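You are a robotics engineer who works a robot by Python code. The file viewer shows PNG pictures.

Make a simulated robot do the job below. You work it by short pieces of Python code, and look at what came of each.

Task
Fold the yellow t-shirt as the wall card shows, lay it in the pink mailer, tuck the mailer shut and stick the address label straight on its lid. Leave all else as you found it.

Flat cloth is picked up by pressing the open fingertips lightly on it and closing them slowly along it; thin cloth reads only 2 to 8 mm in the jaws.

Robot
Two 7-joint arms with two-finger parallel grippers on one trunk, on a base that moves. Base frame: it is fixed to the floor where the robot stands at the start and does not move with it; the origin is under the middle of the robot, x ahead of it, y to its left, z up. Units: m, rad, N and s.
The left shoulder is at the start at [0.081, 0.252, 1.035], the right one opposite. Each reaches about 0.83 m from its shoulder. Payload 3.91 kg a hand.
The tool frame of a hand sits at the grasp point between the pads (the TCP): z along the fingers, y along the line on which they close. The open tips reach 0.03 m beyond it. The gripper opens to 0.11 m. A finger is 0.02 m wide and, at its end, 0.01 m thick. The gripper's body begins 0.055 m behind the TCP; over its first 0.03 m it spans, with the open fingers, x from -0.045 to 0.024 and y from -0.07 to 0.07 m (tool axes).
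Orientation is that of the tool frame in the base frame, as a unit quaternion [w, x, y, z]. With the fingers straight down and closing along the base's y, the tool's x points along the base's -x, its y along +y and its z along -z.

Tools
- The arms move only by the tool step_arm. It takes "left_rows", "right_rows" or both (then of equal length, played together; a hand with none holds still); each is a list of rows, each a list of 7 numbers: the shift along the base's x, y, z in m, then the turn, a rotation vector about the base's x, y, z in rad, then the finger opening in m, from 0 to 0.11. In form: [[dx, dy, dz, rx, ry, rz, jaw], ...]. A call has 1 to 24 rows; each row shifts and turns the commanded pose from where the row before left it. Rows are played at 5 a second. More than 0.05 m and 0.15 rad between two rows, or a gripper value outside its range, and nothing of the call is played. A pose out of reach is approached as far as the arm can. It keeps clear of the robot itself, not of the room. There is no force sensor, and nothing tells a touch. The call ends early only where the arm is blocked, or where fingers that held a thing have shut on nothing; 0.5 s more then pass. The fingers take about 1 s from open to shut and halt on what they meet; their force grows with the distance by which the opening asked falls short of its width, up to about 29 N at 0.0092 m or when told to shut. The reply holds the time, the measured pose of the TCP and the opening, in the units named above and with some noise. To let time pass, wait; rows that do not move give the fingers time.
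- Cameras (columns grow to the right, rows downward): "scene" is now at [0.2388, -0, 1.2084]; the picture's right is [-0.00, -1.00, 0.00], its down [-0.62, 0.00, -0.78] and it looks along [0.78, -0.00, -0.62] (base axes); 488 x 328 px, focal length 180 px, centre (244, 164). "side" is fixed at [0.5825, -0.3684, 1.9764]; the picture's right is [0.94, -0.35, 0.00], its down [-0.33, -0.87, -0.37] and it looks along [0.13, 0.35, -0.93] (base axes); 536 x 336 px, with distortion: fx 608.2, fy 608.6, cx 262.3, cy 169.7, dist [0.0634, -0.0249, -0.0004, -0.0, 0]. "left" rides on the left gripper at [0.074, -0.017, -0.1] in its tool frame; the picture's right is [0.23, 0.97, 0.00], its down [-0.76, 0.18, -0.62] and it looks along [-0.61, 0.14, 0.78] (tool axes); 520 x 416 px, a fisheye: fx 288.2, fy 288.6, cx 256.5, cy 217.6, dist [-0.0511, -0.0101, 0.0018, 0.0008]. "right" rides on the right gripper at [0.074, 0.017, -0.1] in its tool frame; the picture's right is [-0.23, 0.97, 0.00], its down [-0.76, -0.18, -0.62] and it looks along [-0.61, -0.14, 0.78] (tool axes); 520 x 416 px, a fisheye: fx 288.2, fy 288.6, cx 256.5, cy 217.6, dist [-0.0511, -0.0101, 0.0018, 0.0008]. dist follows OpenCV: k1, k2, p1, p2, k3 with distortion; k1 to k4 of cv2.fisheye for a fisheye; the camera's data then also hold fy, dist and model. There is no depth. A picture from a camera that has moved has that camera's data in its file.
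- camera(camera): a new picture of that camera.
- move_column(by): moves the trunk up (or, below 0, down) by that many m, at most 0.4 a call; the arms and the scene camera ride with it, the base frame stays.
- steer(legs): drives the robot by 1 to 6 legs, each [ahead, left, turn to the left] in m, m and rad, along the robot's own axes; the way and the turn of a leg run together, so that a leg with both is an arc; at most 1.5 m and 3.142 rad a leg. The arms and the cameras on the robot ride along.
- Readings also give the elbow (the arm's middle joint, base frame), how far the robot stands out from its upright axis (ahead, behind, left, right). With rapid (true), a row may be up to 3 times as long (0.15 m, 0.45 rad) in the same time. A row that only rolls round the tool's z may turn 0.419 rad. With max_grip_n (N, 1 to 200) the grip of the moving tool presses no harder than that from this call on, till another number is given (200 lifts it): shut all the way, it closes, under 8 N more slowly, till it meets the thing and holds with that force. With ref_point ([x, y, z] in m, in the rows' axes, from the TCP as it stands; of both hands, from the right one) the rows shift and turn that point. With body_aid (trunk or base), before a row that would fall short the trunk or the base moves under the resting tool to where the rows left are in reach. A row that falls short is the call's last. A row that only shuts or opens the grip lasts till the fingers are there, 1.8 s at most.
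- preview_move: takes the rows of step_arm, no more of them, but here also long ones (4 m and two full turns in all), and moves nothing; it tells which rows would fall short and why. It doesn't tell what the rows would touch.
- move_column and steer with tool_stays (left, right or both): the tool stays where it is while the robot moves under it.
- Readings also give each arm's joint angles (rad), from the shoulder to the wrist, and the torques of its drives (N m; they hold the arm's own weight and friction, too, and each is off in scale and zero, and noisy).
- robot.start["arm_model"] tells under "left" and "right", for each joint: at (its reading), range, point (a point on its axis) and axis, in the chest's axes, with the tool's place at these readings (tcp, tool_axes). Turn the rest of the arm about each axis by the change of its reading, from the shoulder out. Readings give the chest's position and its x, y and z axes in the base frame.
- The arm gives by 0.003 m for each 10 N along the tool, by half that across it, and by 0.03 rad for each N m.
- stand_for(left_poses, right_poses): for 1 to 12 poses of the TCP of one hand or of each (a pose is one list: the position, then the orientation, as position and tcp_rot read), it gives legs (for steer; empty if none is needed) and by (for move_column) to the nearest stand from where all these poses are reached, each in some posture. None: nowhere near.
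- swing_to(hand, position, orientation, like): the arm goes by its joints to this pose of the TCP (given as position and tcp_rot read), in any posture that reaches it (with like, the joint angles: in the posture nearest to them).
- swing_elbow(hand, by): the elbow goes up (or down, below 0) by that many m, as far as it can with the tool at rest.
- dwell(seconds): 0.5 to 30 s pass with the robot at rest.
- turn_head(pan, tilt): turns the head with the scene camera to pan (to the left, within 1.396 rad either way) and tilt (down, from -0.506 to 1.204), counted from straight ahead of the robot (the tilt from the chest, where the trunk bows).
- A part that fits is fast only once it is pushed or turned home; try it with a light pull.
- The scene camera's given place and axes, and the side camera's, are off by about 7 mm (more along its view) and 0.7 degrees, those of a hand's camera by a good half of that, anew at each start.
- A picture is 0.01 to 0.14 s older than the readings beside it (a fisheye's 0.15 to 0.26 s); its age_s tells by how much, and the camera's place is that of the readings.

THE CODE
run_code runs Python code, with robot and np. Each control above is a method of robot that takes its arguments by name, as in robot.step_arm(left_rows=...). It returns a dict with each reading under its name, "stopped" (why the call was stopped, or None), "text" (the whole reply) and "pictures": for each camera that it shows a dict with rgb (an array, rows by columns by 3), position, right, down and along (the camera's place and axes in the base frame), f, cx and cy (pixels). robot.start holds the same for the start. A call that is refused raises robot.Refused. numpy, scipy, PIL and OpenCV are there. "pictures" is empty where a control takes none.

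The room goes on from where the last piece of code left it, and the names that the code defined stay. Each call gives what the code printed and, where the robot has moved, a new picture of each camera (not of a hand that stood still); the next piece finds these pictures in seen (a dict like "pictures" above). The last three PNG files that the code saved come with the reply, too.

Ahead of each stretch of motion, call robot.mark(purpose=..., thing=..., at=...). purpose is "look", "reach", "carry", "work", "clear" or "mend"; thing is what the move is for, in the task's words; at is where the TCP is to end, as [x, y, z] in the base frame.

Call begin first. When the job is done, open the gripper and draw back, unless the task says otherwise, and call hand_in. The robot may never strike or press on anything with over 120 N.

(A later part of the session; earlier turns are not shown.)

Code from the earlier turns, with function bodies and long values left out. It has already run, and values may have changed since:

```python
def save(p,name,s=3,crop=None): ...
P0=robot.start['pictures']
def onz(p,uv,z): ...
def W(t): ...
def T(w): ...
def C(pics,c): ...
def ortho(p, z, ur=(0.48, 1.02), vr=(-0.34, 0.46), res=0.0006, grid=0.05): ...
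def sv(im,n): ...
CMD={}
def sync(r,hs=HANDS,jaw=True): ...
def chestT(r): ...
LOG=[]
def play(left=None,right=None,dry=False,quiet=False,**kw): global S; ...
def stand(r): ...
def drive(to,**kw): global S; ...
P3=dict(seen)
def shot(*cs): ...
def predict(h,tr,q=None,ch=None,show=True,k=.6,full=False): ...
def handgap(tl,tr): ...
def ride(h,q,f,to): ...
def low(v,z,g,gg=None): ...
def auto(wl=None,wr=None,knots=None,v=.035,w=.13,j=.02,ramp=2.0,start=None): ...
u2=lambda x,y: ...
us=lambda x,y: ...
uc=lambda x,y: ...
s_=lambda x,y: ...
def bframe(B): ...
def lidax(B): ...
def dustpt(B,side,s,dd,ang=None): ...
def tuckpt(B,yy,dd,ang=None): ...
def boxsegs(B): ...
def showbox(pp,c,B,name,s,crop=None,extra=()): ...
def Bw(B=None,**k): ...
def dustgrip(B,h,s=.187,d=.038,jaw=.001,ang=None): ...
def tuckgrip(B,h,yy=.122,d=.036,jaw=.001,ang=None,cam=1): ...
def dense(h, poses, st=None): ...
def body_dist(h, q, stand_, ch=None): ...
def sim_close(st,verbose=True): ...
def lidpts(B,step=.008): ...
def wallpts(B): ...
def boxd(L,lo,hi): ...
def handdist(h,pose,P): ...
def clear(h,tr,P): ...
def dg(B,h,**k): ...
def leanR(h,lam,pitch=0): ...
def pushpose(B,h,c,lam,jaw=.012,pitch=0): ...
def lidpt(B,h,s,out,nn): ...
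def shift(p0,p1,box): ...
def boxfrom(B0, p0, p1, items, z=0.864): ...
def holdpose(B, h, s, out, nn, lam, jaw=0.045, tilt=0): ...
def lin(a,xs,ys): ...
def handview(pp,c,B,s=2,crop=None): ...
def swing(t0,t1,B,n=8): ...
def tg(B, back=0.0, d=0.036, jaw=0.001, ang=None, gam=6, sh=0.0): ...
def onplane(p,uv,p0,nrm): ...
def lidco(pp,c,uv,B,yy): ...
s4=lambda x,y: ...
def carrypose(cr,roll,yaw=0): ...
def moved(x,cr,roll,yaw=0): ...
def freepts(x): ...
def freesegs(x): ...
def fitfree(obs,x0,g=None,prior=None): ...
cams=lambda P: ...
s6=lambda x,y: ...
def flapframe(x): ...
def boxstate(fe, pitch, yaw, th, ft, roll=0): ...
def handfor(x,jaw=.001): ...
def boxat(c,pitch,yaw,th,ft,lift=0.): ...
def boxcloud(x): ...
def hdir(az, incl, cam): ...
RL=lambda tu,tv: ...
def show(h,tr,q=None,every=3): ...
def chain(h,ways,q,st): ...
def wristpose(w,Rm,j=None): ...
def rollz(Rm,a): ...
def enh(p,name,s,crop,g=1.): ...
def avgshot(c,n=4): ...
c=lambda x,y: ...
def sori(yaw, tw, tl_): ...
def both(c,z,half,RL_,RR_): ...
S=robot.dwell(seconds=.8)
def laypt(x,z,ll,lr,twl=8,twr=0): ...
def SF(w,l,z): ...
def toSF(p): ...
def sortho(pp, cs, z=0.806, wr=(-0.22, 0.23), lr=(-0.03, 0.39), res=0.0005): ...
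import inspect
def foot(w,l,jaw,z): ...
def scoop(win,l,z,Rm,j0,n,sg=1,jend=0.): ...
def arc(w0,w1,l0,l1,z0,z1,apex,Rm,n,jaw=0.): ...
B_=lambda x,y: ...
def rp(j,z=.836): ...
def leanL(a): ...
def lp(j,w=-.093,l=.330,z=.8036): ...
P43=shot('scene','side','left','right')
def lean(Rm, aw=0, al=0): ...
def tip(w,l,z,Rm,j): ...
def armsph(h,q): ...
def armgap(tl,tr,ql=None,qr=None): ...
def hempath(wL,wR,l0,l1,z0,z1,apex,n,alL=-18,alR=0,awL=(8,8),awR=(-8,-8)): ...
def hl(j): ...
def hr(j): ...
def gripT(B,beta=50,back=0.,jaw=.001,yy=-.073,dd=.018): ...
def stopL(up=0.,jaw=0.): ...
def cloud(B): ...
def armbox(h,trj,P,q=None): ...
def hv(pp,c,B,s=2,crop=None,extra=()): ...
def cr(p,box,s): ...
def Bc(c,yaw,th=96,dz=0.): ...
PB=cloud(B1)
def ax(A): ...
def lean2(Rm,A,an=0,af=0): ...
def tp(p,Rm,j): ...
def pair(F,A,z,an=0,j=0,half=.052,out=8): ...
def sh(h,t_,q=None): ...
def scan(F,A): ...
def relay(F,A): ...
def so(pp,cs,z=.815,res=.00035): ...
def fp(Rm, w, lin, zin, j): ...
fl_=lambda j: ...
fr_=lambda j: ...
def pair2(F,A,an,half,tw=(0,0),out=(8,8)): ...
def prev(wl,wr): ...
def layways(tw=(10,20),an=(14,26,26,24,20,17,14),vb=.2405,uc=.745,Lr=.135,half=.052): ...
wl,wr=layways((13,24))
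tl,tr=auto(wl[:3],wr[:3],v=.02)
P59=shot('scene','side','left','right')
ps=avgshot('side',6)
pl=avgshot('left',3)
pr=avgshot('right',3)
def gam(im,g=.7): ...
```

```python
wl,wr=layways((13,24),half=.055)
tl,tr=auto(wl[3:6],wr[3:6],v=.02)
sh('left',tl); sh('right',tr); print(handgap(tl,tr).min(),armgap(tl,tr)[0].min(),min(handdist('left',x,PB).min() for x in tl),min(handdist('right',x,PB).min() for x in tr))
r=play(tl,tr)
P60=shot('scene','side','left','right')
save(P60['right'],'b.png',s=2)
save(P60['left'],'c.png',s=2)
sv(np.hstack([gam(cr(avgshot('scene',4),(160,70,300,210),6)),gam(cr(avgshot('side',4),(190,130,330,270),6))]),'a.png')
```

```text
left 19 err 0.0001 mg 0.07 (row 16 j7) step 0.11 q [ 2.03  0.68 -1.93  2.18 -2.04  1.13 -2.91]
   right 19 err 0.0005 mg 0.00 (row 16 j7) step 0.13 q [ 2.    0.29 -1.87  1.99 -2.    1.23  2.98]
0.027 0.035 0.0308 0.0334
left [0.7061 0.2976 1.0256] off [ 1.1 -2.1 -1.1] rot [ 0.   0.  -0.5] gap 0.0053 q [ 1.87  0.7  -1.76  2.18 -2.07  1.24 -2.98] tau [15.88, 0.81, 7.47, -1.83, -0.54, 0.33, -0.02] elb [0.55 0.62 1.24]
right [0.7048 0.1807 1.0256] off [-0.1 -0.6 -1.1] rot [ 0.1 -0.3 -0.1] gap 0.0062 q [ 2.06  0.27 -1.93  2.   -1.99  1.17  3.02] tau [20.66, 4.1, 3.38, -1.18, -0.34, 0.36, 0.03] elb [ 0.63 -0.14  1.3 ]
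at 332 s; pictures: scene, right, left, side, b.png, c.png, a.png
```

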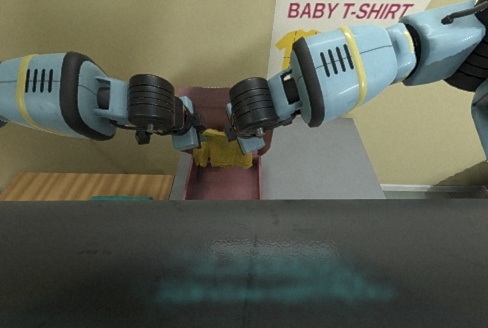

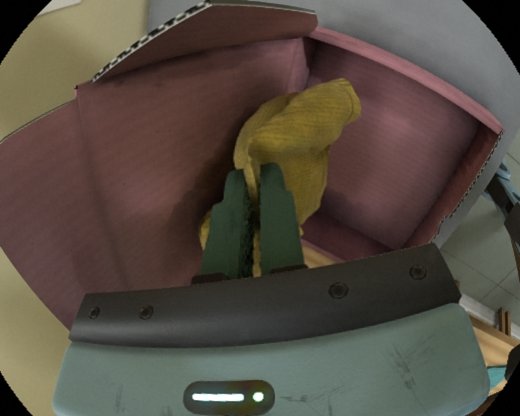

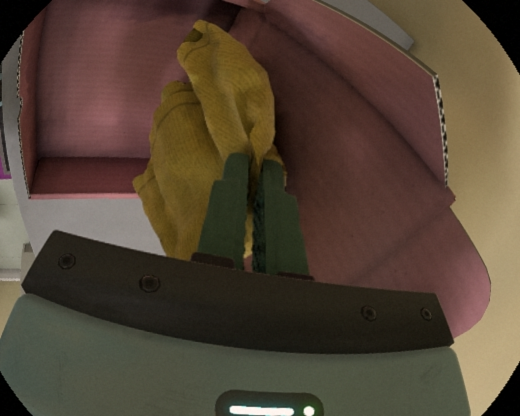

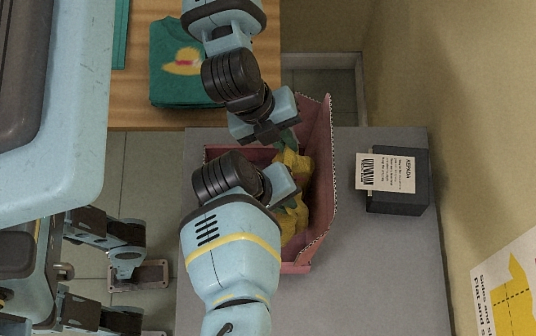

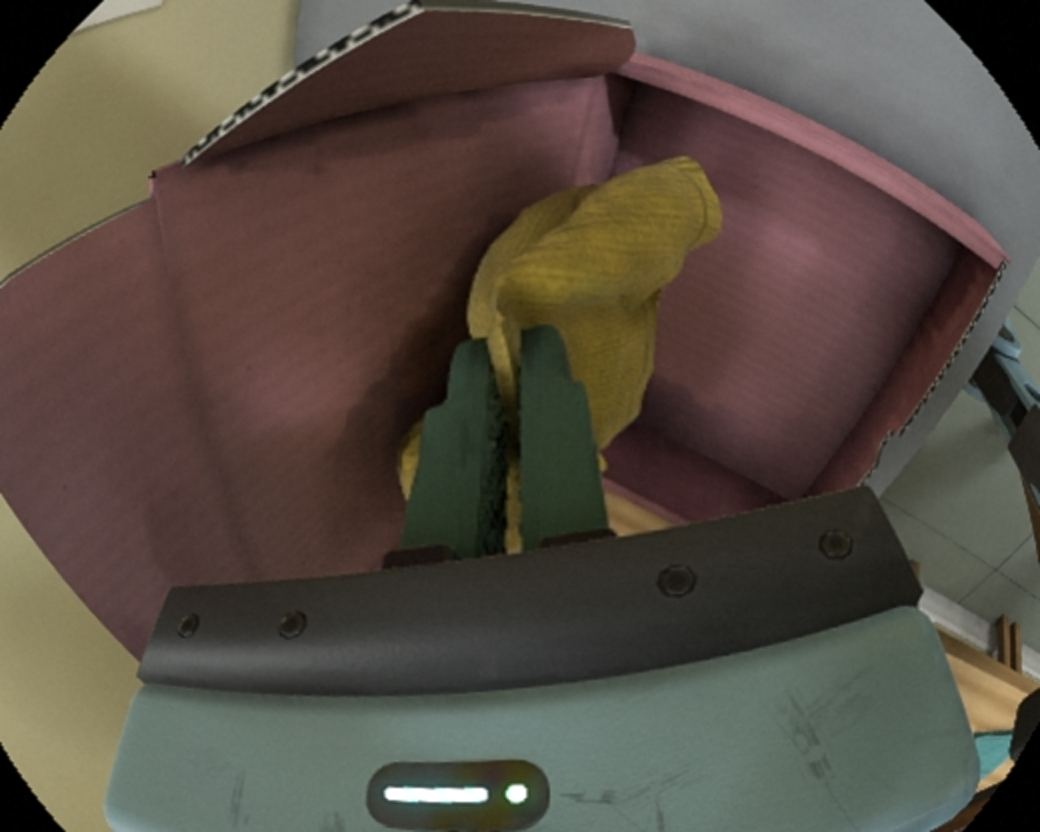

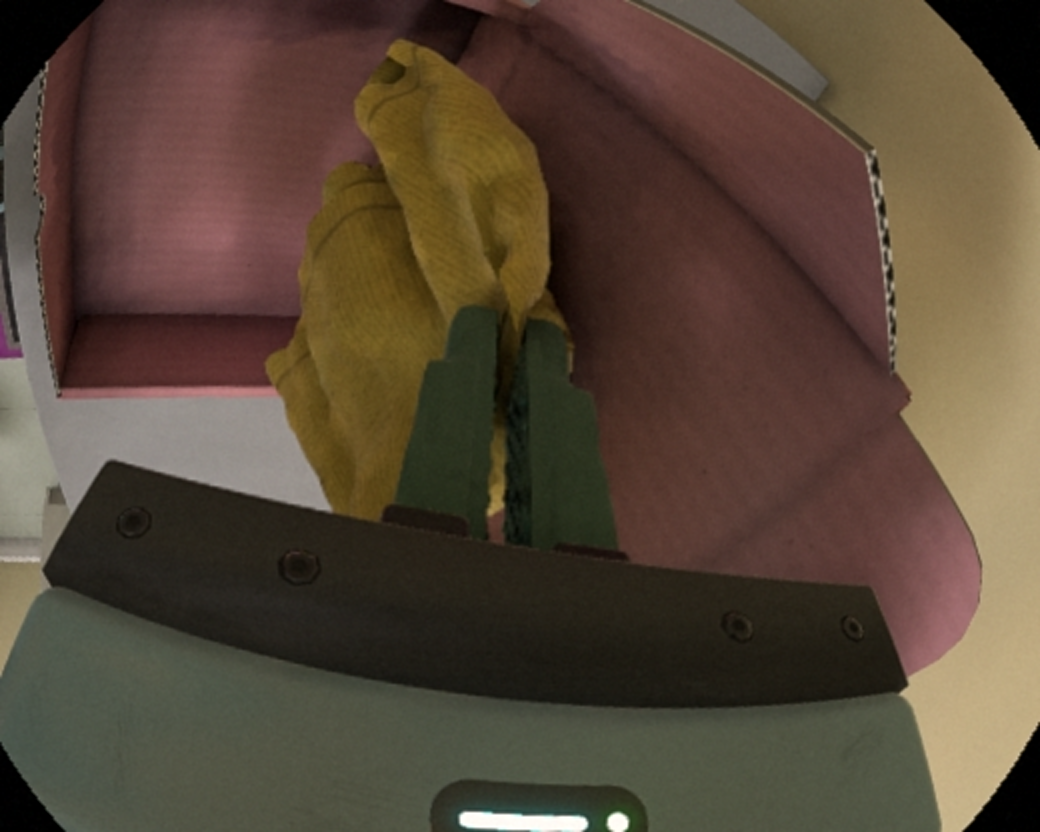

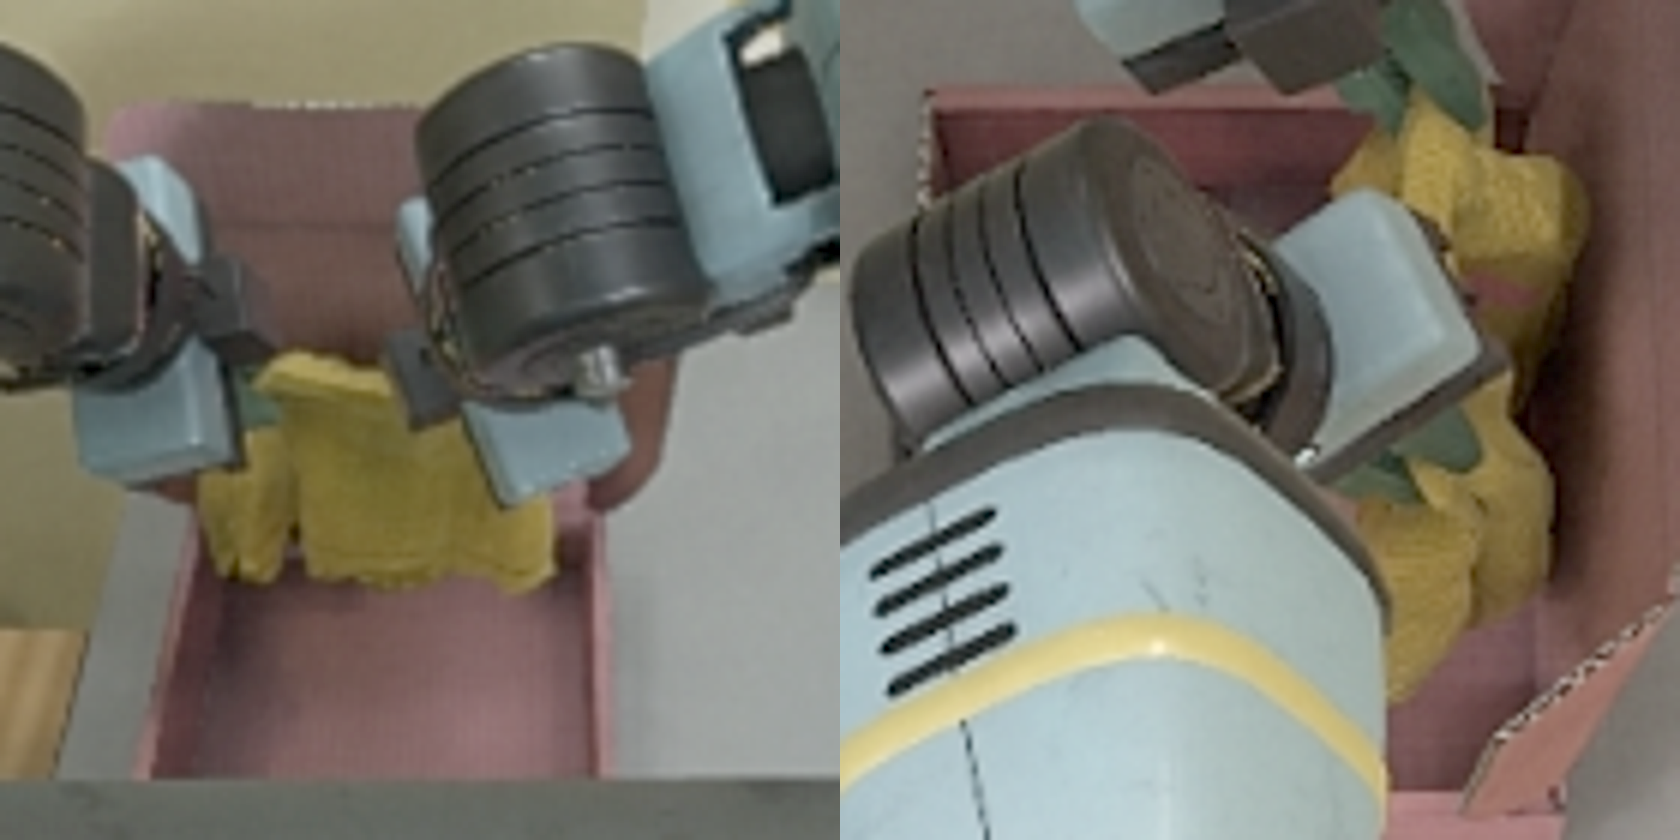

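```python
wl,wr=layways((13,24),half=.055,an=(14,26,26,24,20,17,14),uc=.742,Lr=.130)
tl,tr=auto(wl[6:],wr[6:],v=.017)
sh('left',tl); sh('right',tr); print(handgap(tl,tr).min(),armgap(tl,tr)[0].min(),min(handdist('left',x,PB).min() for x in tl),min(handdist('right',x,PB).min() for x in tr))
r=play(tl,tr)
P61=shot('scene','side','left','right')
sv(gam(cr(P61['right'],(0,0,520,416),2)),'b.png')
sv(gam(cr(P61['left'],(0,0,520,416),2)),'c.png')
sv(np.hstack([gam(cr(avgshot('scene',4),(160,70,300,210),6)),gam(cr(avgshot('side',4),(190,130,330,270),6))]),'a.png')
```

```text
left 15 err 0.0001 mg 0.05 (row 0 j7) step 0.07 q [ 1.8   0.58 -2.21  2.21 -2.32  0.99 -2.63]
   right 15 err 0.0000 mg 0.02 (row 0 j7) step 0.08 q [ 1.08  0.32 -1.42  2.01 -2.5   1.62  2.72]
0.03 0.039 0.0198 0.0221
left [0.6088 0.2977 0.8695] off [ 0.6 -2.  -0.6] rot [ 0.  -0.2 -0.3] gap 0.0053 q [ 1.56  0.68 -1.94  2.21 -2.33  1.16 -2.81] tau [13.25, 1.75, 5.94, 0.79, -0.2, 0.28, -0.1] elb [0.55 0.62 1.15]
right [0.6074 0.1802 0.8696] off [-0.7 -1.1 -0.5] rot [ 0.3 -0.4 -0.1] gap 0.0062 q [ 1.29  0.33 -1.65  2.02 -2.4   1.47  2.89] tau [16.9, 2.22, 3.06, 2.6, -0.02, 0.39, 0.08] elb [ 0.59 -0.15  1.07]
at 335 s; pictures: scene, right, left, side, b.png, c.png, a.png
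```

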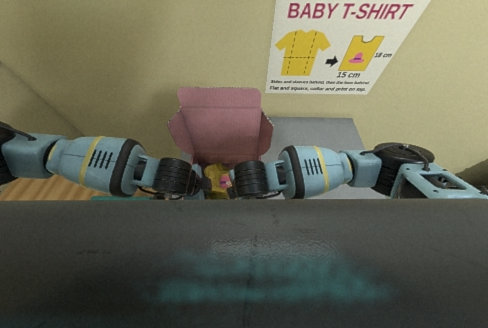

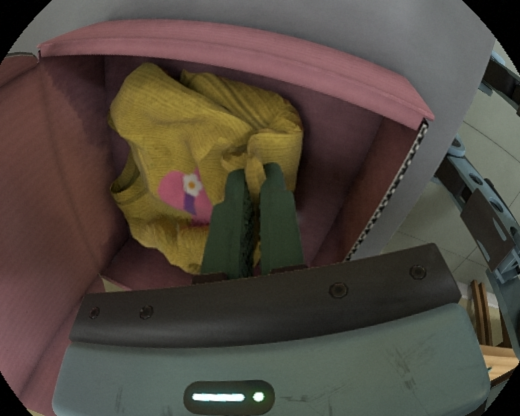

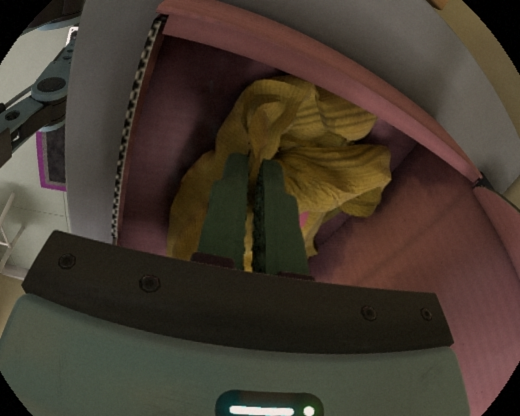

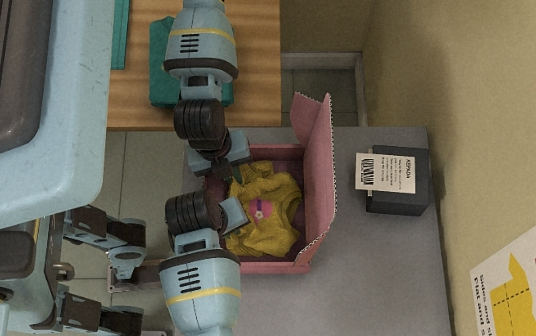

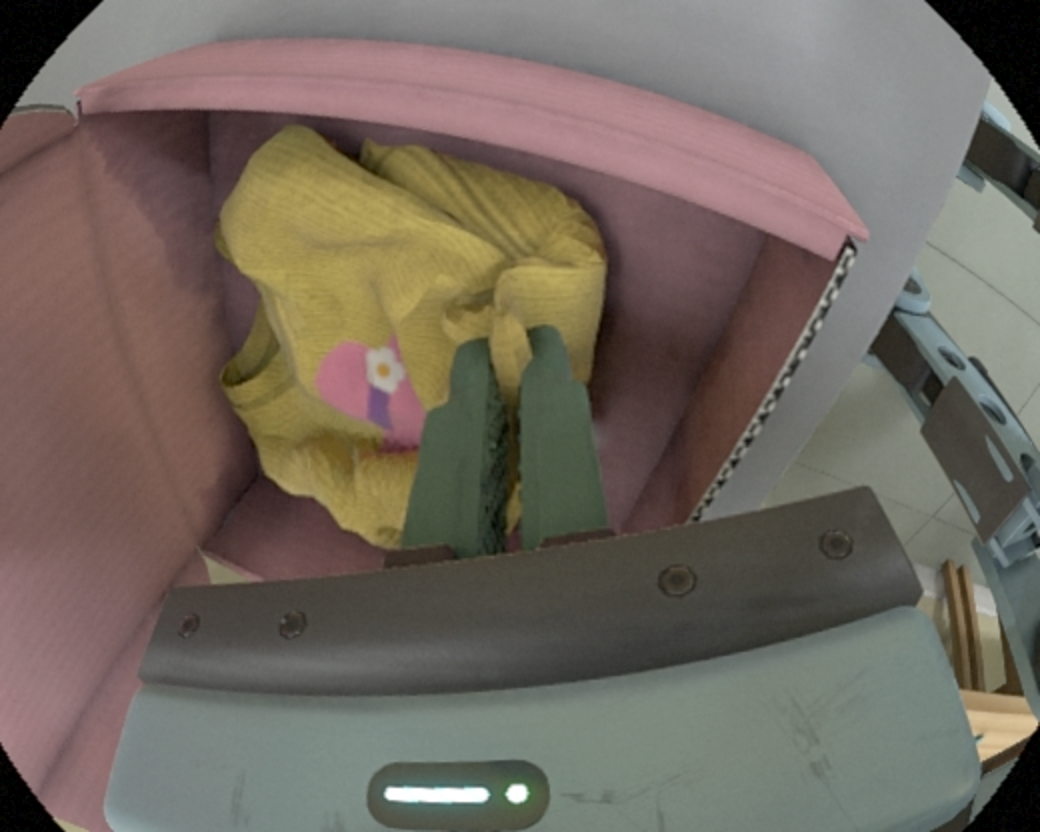

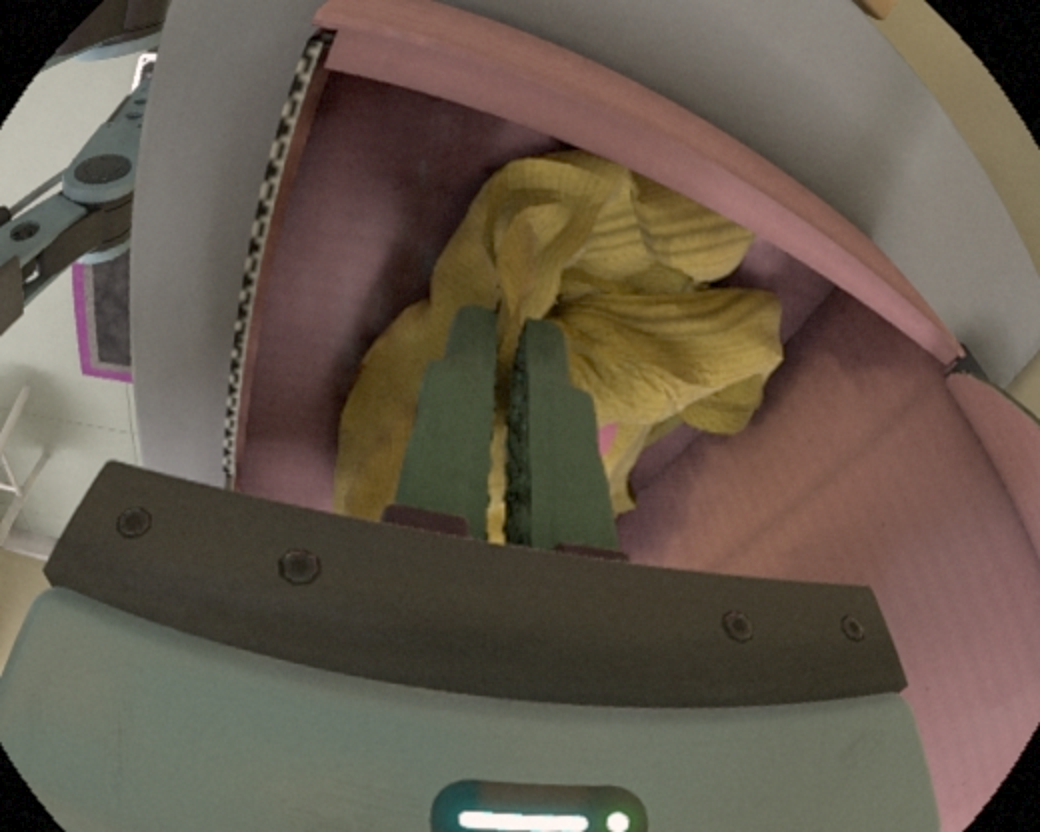

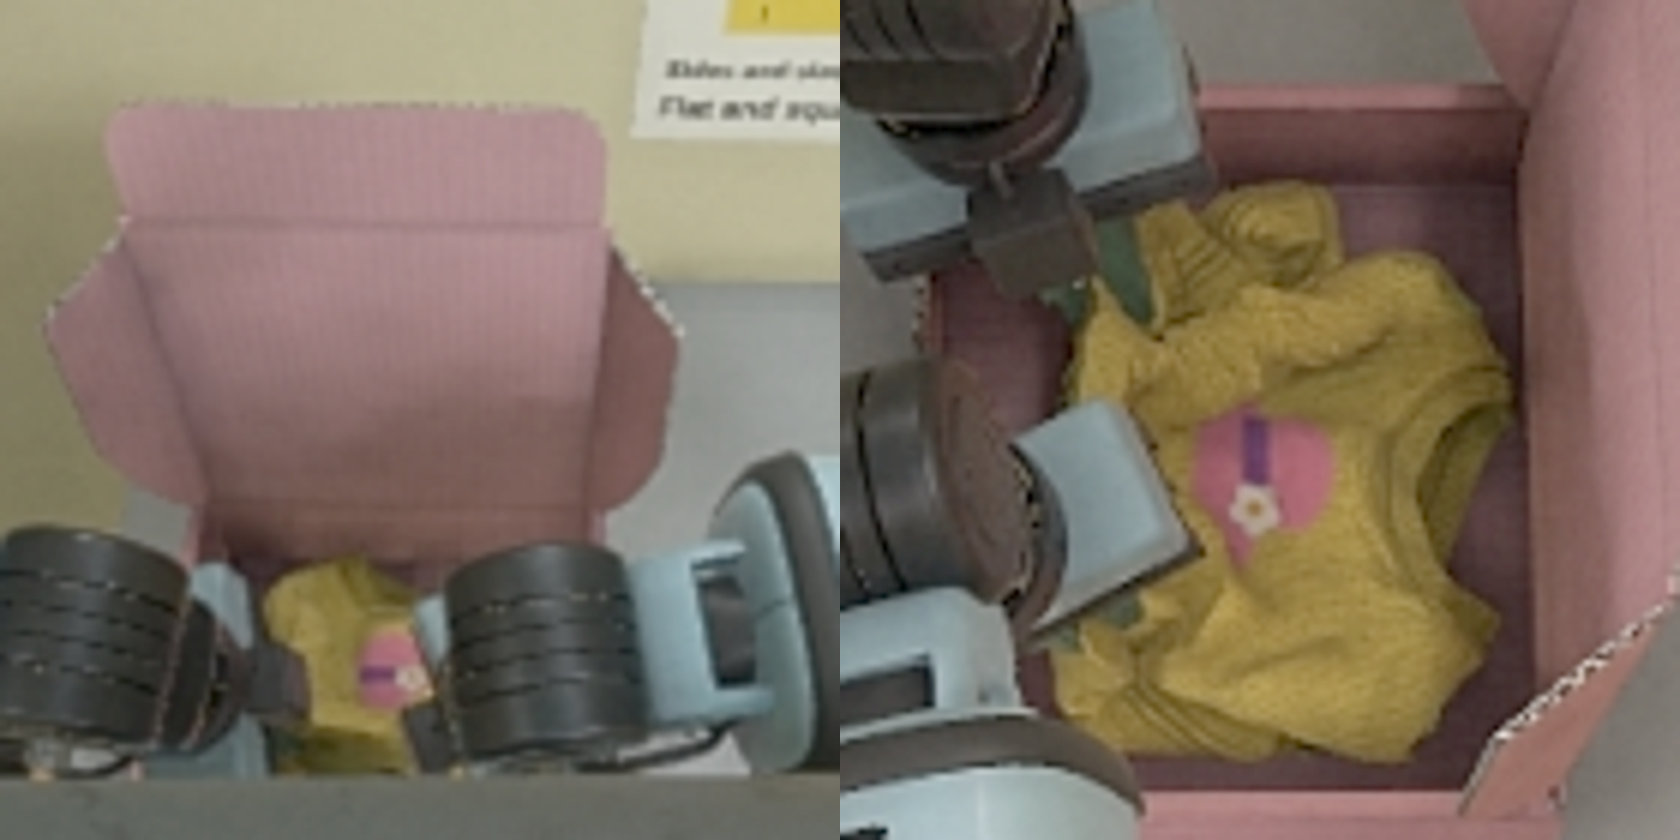

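```python
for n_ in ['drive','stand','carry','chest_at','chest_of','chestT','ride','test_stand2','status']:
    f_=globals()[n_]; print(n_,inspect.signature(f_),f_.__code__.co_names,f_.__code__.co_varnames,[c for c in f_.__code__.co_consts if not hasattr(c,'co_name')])
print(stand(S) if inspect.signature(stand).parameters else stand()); print(S['robot x, y, heading'],S['stands out'],S['trunk travel left (down, up)'],S['head pan, tilt'])
print(chestT(S))
```

```text
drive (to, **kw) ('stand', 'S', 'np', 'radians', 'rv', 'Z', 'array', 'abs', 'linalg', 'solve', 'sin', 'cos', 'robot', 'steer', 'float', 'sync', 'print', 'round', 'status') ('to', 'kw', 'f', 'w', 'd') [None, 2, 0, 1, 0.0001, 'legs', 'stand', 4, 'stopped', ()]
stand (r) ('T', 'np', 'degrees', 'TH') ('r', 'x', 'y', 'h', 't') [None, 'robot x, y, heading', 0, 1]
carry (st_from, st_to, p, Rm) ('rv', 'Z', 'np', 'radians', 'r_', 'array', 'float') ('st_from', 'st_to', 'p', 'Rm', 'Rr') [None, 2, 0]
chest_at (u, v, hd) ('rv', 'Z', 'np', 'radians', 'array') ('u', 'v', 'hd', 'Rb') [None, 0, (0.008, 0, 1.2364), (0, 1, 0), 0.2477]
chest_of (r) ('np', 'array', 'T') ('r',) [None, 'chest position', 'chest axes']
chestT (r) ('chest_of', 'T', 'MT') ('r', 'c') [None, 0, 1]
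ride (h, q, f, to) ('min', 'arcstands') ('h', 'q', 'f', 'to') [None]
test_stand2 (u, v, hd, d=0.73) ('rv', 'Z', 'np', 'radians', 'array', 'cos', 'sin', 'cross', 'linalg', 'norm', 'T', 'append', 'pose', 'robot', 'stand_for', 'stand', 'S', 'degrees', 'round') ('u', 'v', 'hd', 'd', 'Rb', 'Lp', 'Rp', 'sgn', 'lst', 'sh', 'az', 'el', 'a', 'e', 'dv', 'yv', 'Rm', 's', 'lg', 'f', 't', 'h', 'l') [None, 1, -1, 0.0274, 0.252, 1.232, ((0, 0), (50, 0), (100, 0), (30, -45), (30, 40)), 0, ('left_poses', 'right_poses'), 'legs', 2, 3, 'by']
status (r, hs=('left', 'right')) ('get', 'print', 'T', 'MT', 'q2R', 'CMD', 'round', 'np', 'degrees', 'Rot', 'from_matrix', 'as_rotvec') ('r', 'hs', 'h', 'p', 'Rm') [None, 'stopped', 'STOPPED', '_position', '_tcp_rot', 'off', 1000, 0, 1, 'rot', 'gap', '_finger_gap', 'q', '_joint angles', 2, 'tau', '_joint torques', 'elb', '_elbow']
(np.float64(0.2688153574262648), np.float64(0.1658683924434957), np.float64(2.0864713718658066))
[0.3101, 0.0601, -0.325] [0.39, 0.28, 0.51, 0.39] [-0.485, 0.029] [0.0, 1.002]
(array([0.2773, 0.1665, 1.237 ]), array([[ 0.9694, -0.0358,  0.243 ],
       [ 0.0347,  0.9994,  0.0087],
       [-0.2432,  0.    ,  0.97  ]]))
at 335 s; pictures: none, as the robot has not moved
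```

```python
def pairabs(F,A,an,half,yl,yr,out=(8,8)): return pair2(F,A,an,half,(yl-(A-90),yr-(A+90)),out)
K=[((.625,.2405,.89),0,12,.055,-77,114),((.635,.235,.97),6,6,.055,-75,113),((.625,.215,1.05),14,0,.055,-72,110)]
P_=[pairabs(*k) for k in K]
tl,tr=auto([p[0] for p in P_],[p[1] for p in P_],v=.02)
ql=sh('left',tl); qr=sh('right',tr); print(handgap(tl,tr).min(),armgap(tl,tr)[0].min(),min(handdist('left',x,PB).min() for x in tl),min(handdist('right',x,PB).min() for x in tr))
stE=(.2688,-.105,2.1)
S_keep=S
def fakeS(st):
    d=dict(S_keep); c,Rm=chestT(S_keep); dv=np.array([st[0]-.2688,st[1]-.1659,0])
    d['chest position']=list(np.array(S_keep['chest position'])+W(dv)-W(np.zeros(3))); return d
S=fakeS(stE); print(chestT(S)[0])
dv=np.array([0,-.271,0]); st={'left':[tl[-1][0]+dv,tl[-1][1],0.],'right':[tr[-1][0]+dv,tr[-1][1],0.]}
def laydown(A=8,Cc=(.555,-.125),Lr=.142):
    nn,ff=ax(A); Cc=np.r_[Cc,0]; K=[(Cc+.035*nn+[0,0,1.0],A+3,-8,.055,A-90+6,A+90+6)]
    for a_,le in ((80,-14),(62,-16),(44,-18),(26,-18),(10,-18)): K.append((Cc+Lr*np.cos(np.radians(a_))*nn+[0,0,.806+Lr*np.sin(np.radians(a_))],A,le,.055,A-90+4,A+90+4))
    P_=[pairabs(*k) for k in K]; return [p[0] for p in P_],[p[1] for p in P_]
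try:
    wl,wr=laydown(); t2l,t2r=auto(wl,wr,v=.02,start=st)
    sh('left',t2l,ql); sh('right',t2r,qr); print(handgap(t2l,t2r).min(),armgap(t2l,t2r,ql,qr)[0].min(),min(handdist('left',x,PB).min() for x in t2l),armbox('left',t2l,PB,ql))
finally: S=S_keep
```

```text
left 13 err 0.0001 mg 0.10 (row 9 j7) step 0.09 q [ 2.14  0.62 -1.8   2.21 -1.4   1.25 -2.88]
   right 13 err 0.0001 mg 0.16 (row 0 j7) step 0.09 q [ 1.61  0.36 -1.24  1.97 -1.62  1.74  2.83]
0.03 0.039 0.0389 0.0376
[ 0.2773 -0.1044  1.237 ]
   left 19 err 0.0465 mg 0.00 (row 9 j7) step 0.13 q [ 1.42  0.34 -1.59  1.42 -1.57  1.36 -3.  ]
   right 19 err 0.0000 mg 0.10 (row 5 j7) step 0.08 q [ 1.36  0.35 -1.47  1.37 -1.64  1.51  2.41]
0.039 0.034 0.083 [0.188 0.185 0.18  0.174 0.164 0.152 0.14  0.13  0.118 0.103 0.089 0.077 0.065 0.056 0.048 0.042 0.037 0.033 0.032]
at 335 s; pictures: none, as the robot has not moved
```

```python
K=[((.625,.2405,.89),0,12,.055,-77,114),((.635,.232,.97),8,6,.055,-73,114),((.625,.19,1.05),26,0,.055,-60,120)]
P_=[pairabs(*k) for k in K]
tl,tr=auto([p[0] for p in P_],[p[1] for p in P_],v=.02)
ql=sh('left',tl); qr=sh('right',tr); print(handgap(tl,tr).min(),armgap(tl,tr)[0].min(),min(handdist('left',x,PB).min() for x in tl),min(handdist('right',x,PB).min() for x in tr))
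stE=(.2688,-.10,2.1); dv=np.array([0,stE[1]-.1659,0])
print('ride',[min(handdist(h,[t_[-1][0]+dv*s_,t_[-1][1],0],PB).min() for s_ in np.linspace(0,1,10)) for h,t_ in (('left',tl),('right',tr))])
def laydown(A=90,Cc=(.68,-.285),Lr=.140):
    nn,ff=ax(A); Cc=np.r_[Cc,0]; K=[(np.array([.655,-.17,1.035]),62,-6,.054,-27,153),(Cc+.03*nn+[0,0,.995],A,-16,.053,A-90,A+90)]
    for a_,le in ((80,-20),(62,-20),(44,-20),(26,-20),(10,-20)): K.append((Cc+Lr*np.cos(np.radians(a_))*nn+[0,0,.806+Lr*np.sin(np.radians(a_))],A,le,.053,A-90,A+90))
    P_=[pairabs(*k) for k in K]; return [p[0] for p in P_],[p[1] for p in P_]
st={'left':[tl[-1][0]+dv,tl[-1][1],0.],'right':[tr[-1][0]+dv,tr[-1][1],0.]}
try:
    for s_ in (0,.3,.6,1):
        S=fakeS((.2688,.1659+dv[1]*s_,0)); print(armbox('left',[[tl[-1][0]+dv*s_,tl[-1][1],0]],PB,ql),end=' ')
    wl,wr=laydown(); t2l,t2r=auto(wl,wr,v=.02,start=st)
    sh('left',t2l,ql); sh('right',t2r,qr); print(handgap(t2l,t2r).min(),armgap(t2l,t2r,ql,qr)[0].min(),min(handdist('left',x,PB).min() for x in t2l),armbox('left',t2l,PB,ql).min())
finally: S=S_keep
```

```text
left 14 err 0.0001 mg 0.17 (row 7 j7) step 0.09 q [ 2.16  0.52 -1.79  2.22 -1.43  1.23 -2.56]
   right 14 err 0.0000 mg 0.16 (row 0 j7) step 0.09 q [ 1.65  0.42 -1.27  1.95 -1.57  1.72  2.6 ]
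0.03 0.038 0.0389 0.0374
ride [np.float64(0.1049), np.float64(0.0565)]
[0.166] [0.166] [0.172] [0.199]    left 25 err 0.0001 mg 0.30 (row 13 j2) step 0.13 q [ 1.75  0.15 -2.13  1.86 -2.12  0.76 -1.17]
   right 25 err 0.0000 mg 0.27 (row 8 j6) step 0.15 q [ 1.62  0.04 -1.91  1.14 -1.62  1.55  1.21]
0.036 0.033 0.1657 0.111
at 335 s; pictures: none, as the robot has not moved
```

```python
robot.mark(purpose='mend',thing='yellow t-shirt',at=[float(x) for x in W(wl[-1][0])])
r=play(tl,tr)
P62=shot('scene','side','left','right')
sv(np.hstack([gam(cr(avgshot('scene',3),(160,70,320,210),6)),gam(cr(avgshot('side',3),(180,130,340,270),6))]),'a.png')
```

```text
left [0.5999 0.2411 1.0794] off [ 0.8 -2.1 -0.3] rot [-0.  -0.  -0.3] gap 0.0052 q [ 1.95  0.53 -1.59  2.22 -1.52  1.42 -2.54] tau [14.2, -0.68, 7.2, -2.11, 0.11, -0.21, -0.11] elb [0.58 0.57 1.27]
right [0.6503 0.1352 1.0792] off [-0.6 -1.6 -0.5] rot [ 0.1 -0.2  0.1] gap 0.006 q [ 1.63  0.42 -1.26  1.96 -1.57  1.73  2.59] tau [22.47, 2.43, 4.31, 0.07, 0.03, 0.07, 0.12] elb [ 0.62 -0.18  1.18]
at 339 s; pictures: scene, right, left, side, a.png
```

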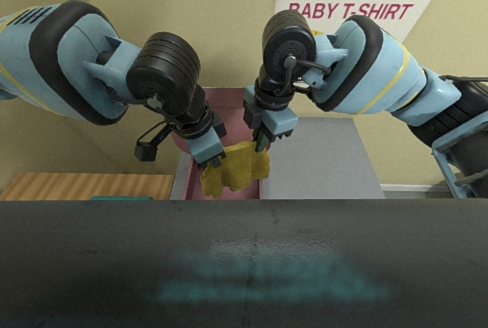

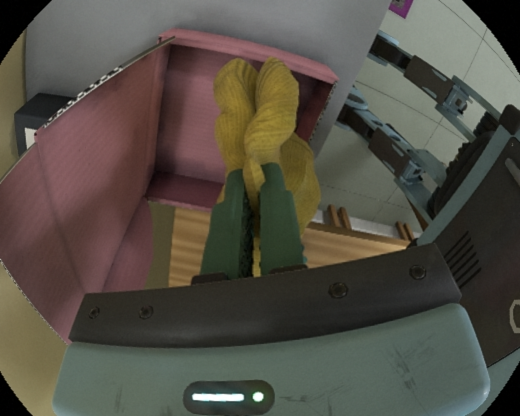

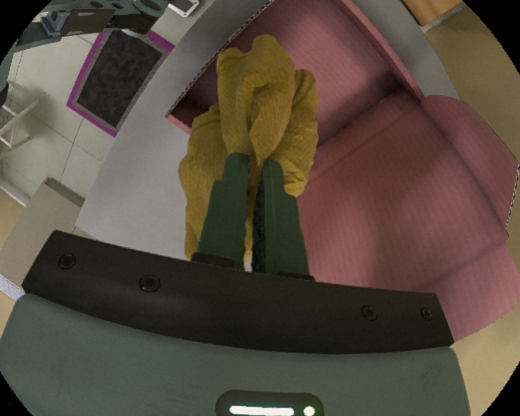

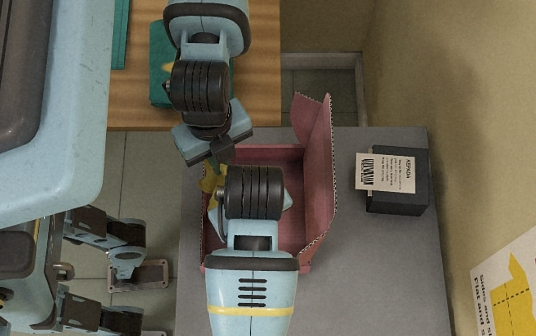

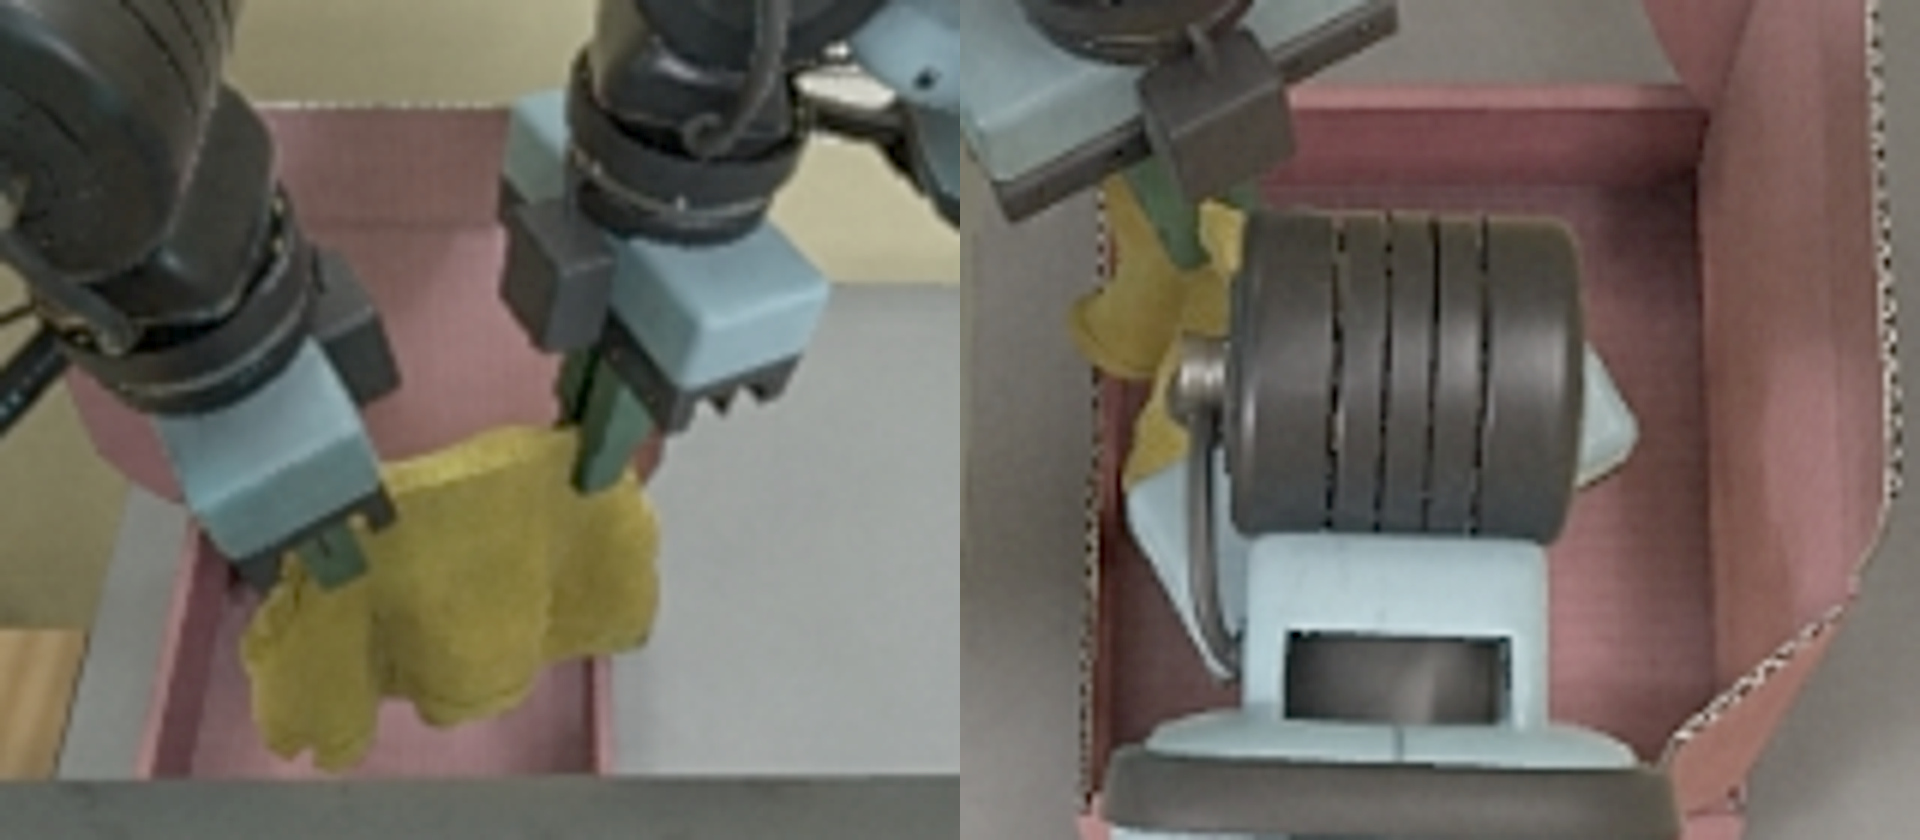

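```python
last=None
for i,x in enumerate(LOG):
    s_=np.round(stand(x),3)
    if last is None or np.abs(s_-last)[:2].max()>.01: print(i,s_,x['stands out'],x['trunk travel left (down, up)'])
    last=s_
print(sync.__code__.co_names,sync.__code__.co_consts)
sv(ortho(C(P62,'side'),.08,ur=(.1,.7),vr=(-.2,.8),res=.0012),'a.png')
```

```text
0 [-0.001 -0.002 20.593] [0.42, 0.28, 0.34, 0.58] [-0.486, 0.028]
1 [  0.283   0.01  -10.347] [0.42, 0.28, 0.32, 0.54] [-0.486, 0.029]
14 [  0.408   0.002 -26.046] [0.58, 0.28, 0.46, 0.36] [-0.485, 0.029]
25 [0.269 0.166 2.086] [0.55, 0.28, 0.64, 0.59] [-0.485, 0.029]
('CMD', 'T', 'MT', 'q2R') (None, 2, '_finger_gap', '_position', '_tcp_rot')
at 339 s; pictures: a.png
```

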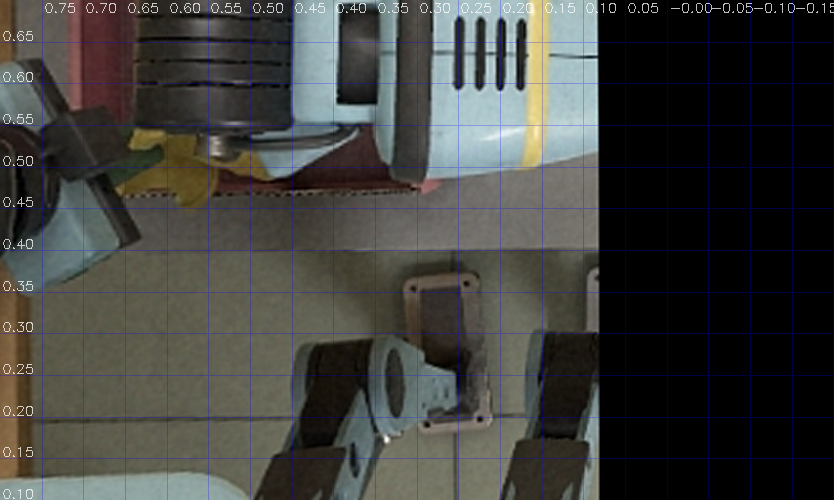

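```python
Rc=C(P43,'right')
for uv in [(123,12),(216,55),(146,182),(73,145)]: print(T(onz(Rc,np.array(uv,float),0.)).round(2))
for uv in [(8,245),(58,235),(110,265)]: print('cab',T(onz(Rc,np.array(uv,float),0.)).round(2))
```

```text
[ 0.06 -0.13  0.  ]
[ 0.45 -0.12  0.  ]
[ 0.45 -0.71  0.  ]
[ 0.07 -0.72  0.  ]
cab [-0.4  -1.82  0.  ]
cab [ 0.08 -1.34  0.  ]
cab [ 0.44 -1.35  0.  ]
at 339 s; pictures: none, as the robot has not moved
```

```python
ims=[]
for P,c in ((P0,'right'),(P3,'right'),(P3,'left'),(P59,'right'),(P62,'right'),(P62,'left')):
    ims.append(np.array(ortho(C(P,c),0.,ur=(-.1,.6),vr=(-.8,.4),res=.002,grid=.1)))
sv(np.vstack([np.hstack(ims[:3]),np.hstack(ims[3:])]),'a.png')
```

```text
at 339 s; pictures: a.png
```

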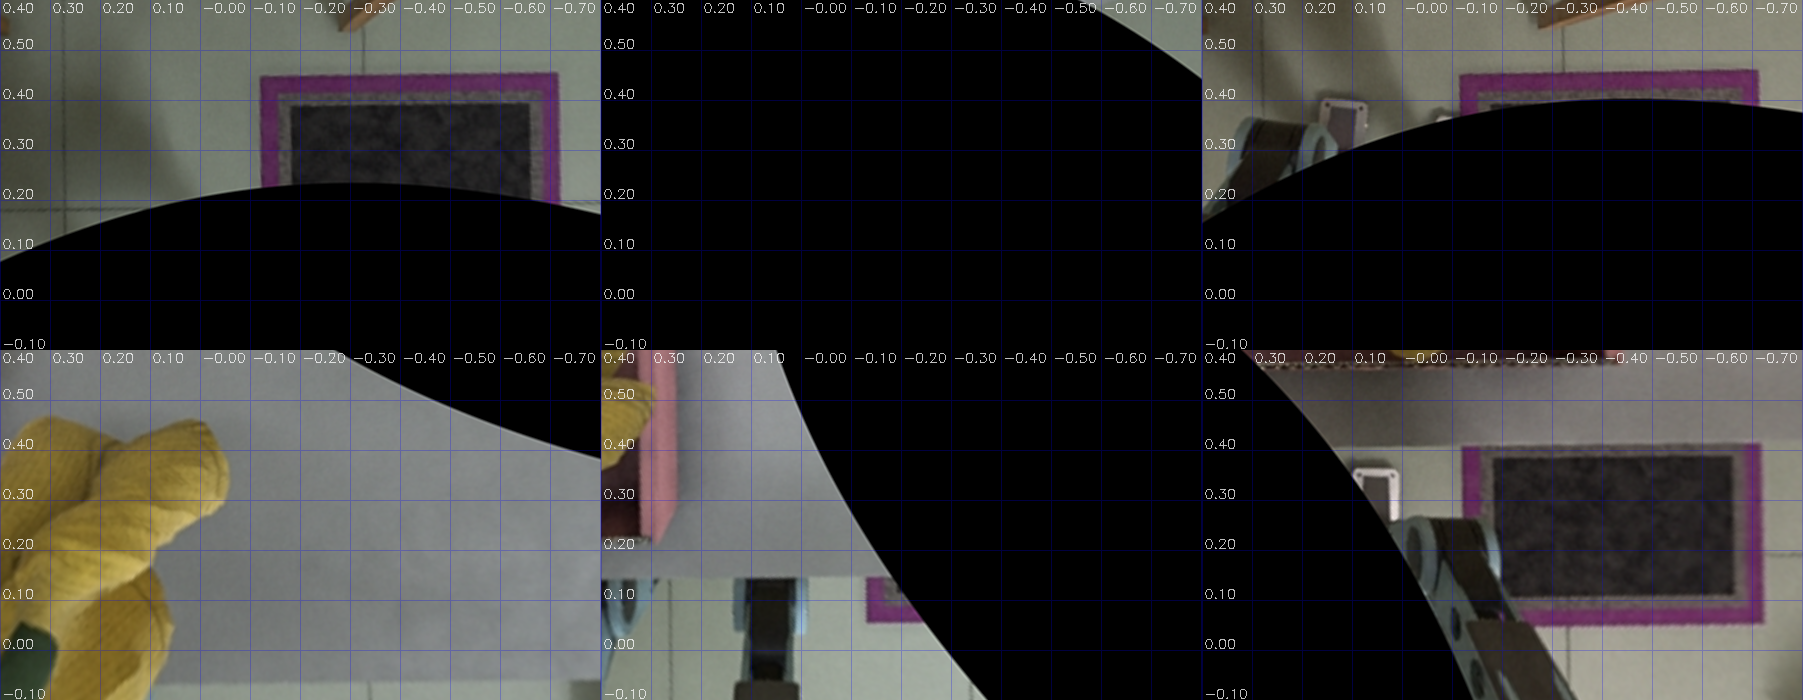

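```python
r=drive((.272,-.10,2.0))
for h in ('left','right'): CMD[h][2]=0.
print(stand(S),S['left_finger_gap'],S['right_finger_gap'],[np.round(CMD[h][0],3) for h in CMD])
wl,wr=laydown(); tl,tr=auto(wl,wr,v=.021)
sh('left',tl); sh('right',tr); g1,g2=handgap(tl,tr).min(),armgap(tl,tr)[0].min(); print(g1,g2,max(x[2] for x in tl+tr))
if not r.get('stopped') and min(g1,g2)>.015 and abs(stand(S)[1]+.10)<.02:
    r=play(tl,tr)
    P63=shot('scene','side','left','right')
    SO=np.array([.68,-.29])
    sv(so(P63,['left','right'],z=.815),'a.png')
```

```text
stand [ 0.2773 -0.0985  1.8   ] None
left [ 0.6036 -0.0242  1.0793] off [0. 0. 0.] rot [0. 0. 0.] gap 0.0052 q [ 1.95  0.53 -1.59  2.22 -1.52  1.42 -2.54] tau [14.3, -0.82, 7.06, -2.51, 0.21, -0.16, -0.01] elb [0.58 0.31 1.27]
right [ 0.6536 -0.1307  1.0791] off [0. 0. 0.] rot [0. 0. 0.] gap 0.006 q [ 1.63  0.42 -1.26  1.96 -1.57  1.73  2.59] tau [21.81, 3.06, 4.06, 0.23, -0.02, -0.06, 0.08] elb [ 0.62 -0.45  1.18]
(np.float64(0.2772511716127129), np.float64(-0.09852957849995109), np.float64(1.7999924743003946)) 0.0052 0.006 [array([ 0.604, -0.024,  1.079]), array([ 0.654, -0.131,  1.079])]
   left 24 err 0.0001 mg 0.31 (row 0 j4) step 0.13 q [ 1.56  0.24 -1.93  1.87 -2.17  0.95 -1.31]
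   right 24 err 0.0001 mg 0.26 (row 7 j6) step 0.15 q [ 1.62  0.04 -1.91  1.16 -1.62  1.55  1.22]
0.037 0.034 0.0
left [ 0.6225 -0.1371  0.8584] off [-0.3 -0.2  0.2] rot [ 0.1 -0.   0.2] gap 0.0048 q [ 1.55  0.24 -1.92  1.87 -2.18  0.95 -1.31] tau [14.79, -1.96, 7.54, 0.85, 0.22, -0.61, -0.09] elb [0.6  0.22 1.14]
right [ 0.7371 -0.1372  0.8577] off [-0.  -0.2 -0.5] rot [ 0.1 -0.1 -0.2] gap 0.0059 q [ 1.58  0.06 -1.85  1.16 -1.68  1.58  1.22] tau [24.98, 1.26, 3.32, -0.23, -0.17, 0.29, 0.04] elb [ 0.63 -0.33  1.15]
at 349 s; pictures: scene, right, left, side, a.png
```

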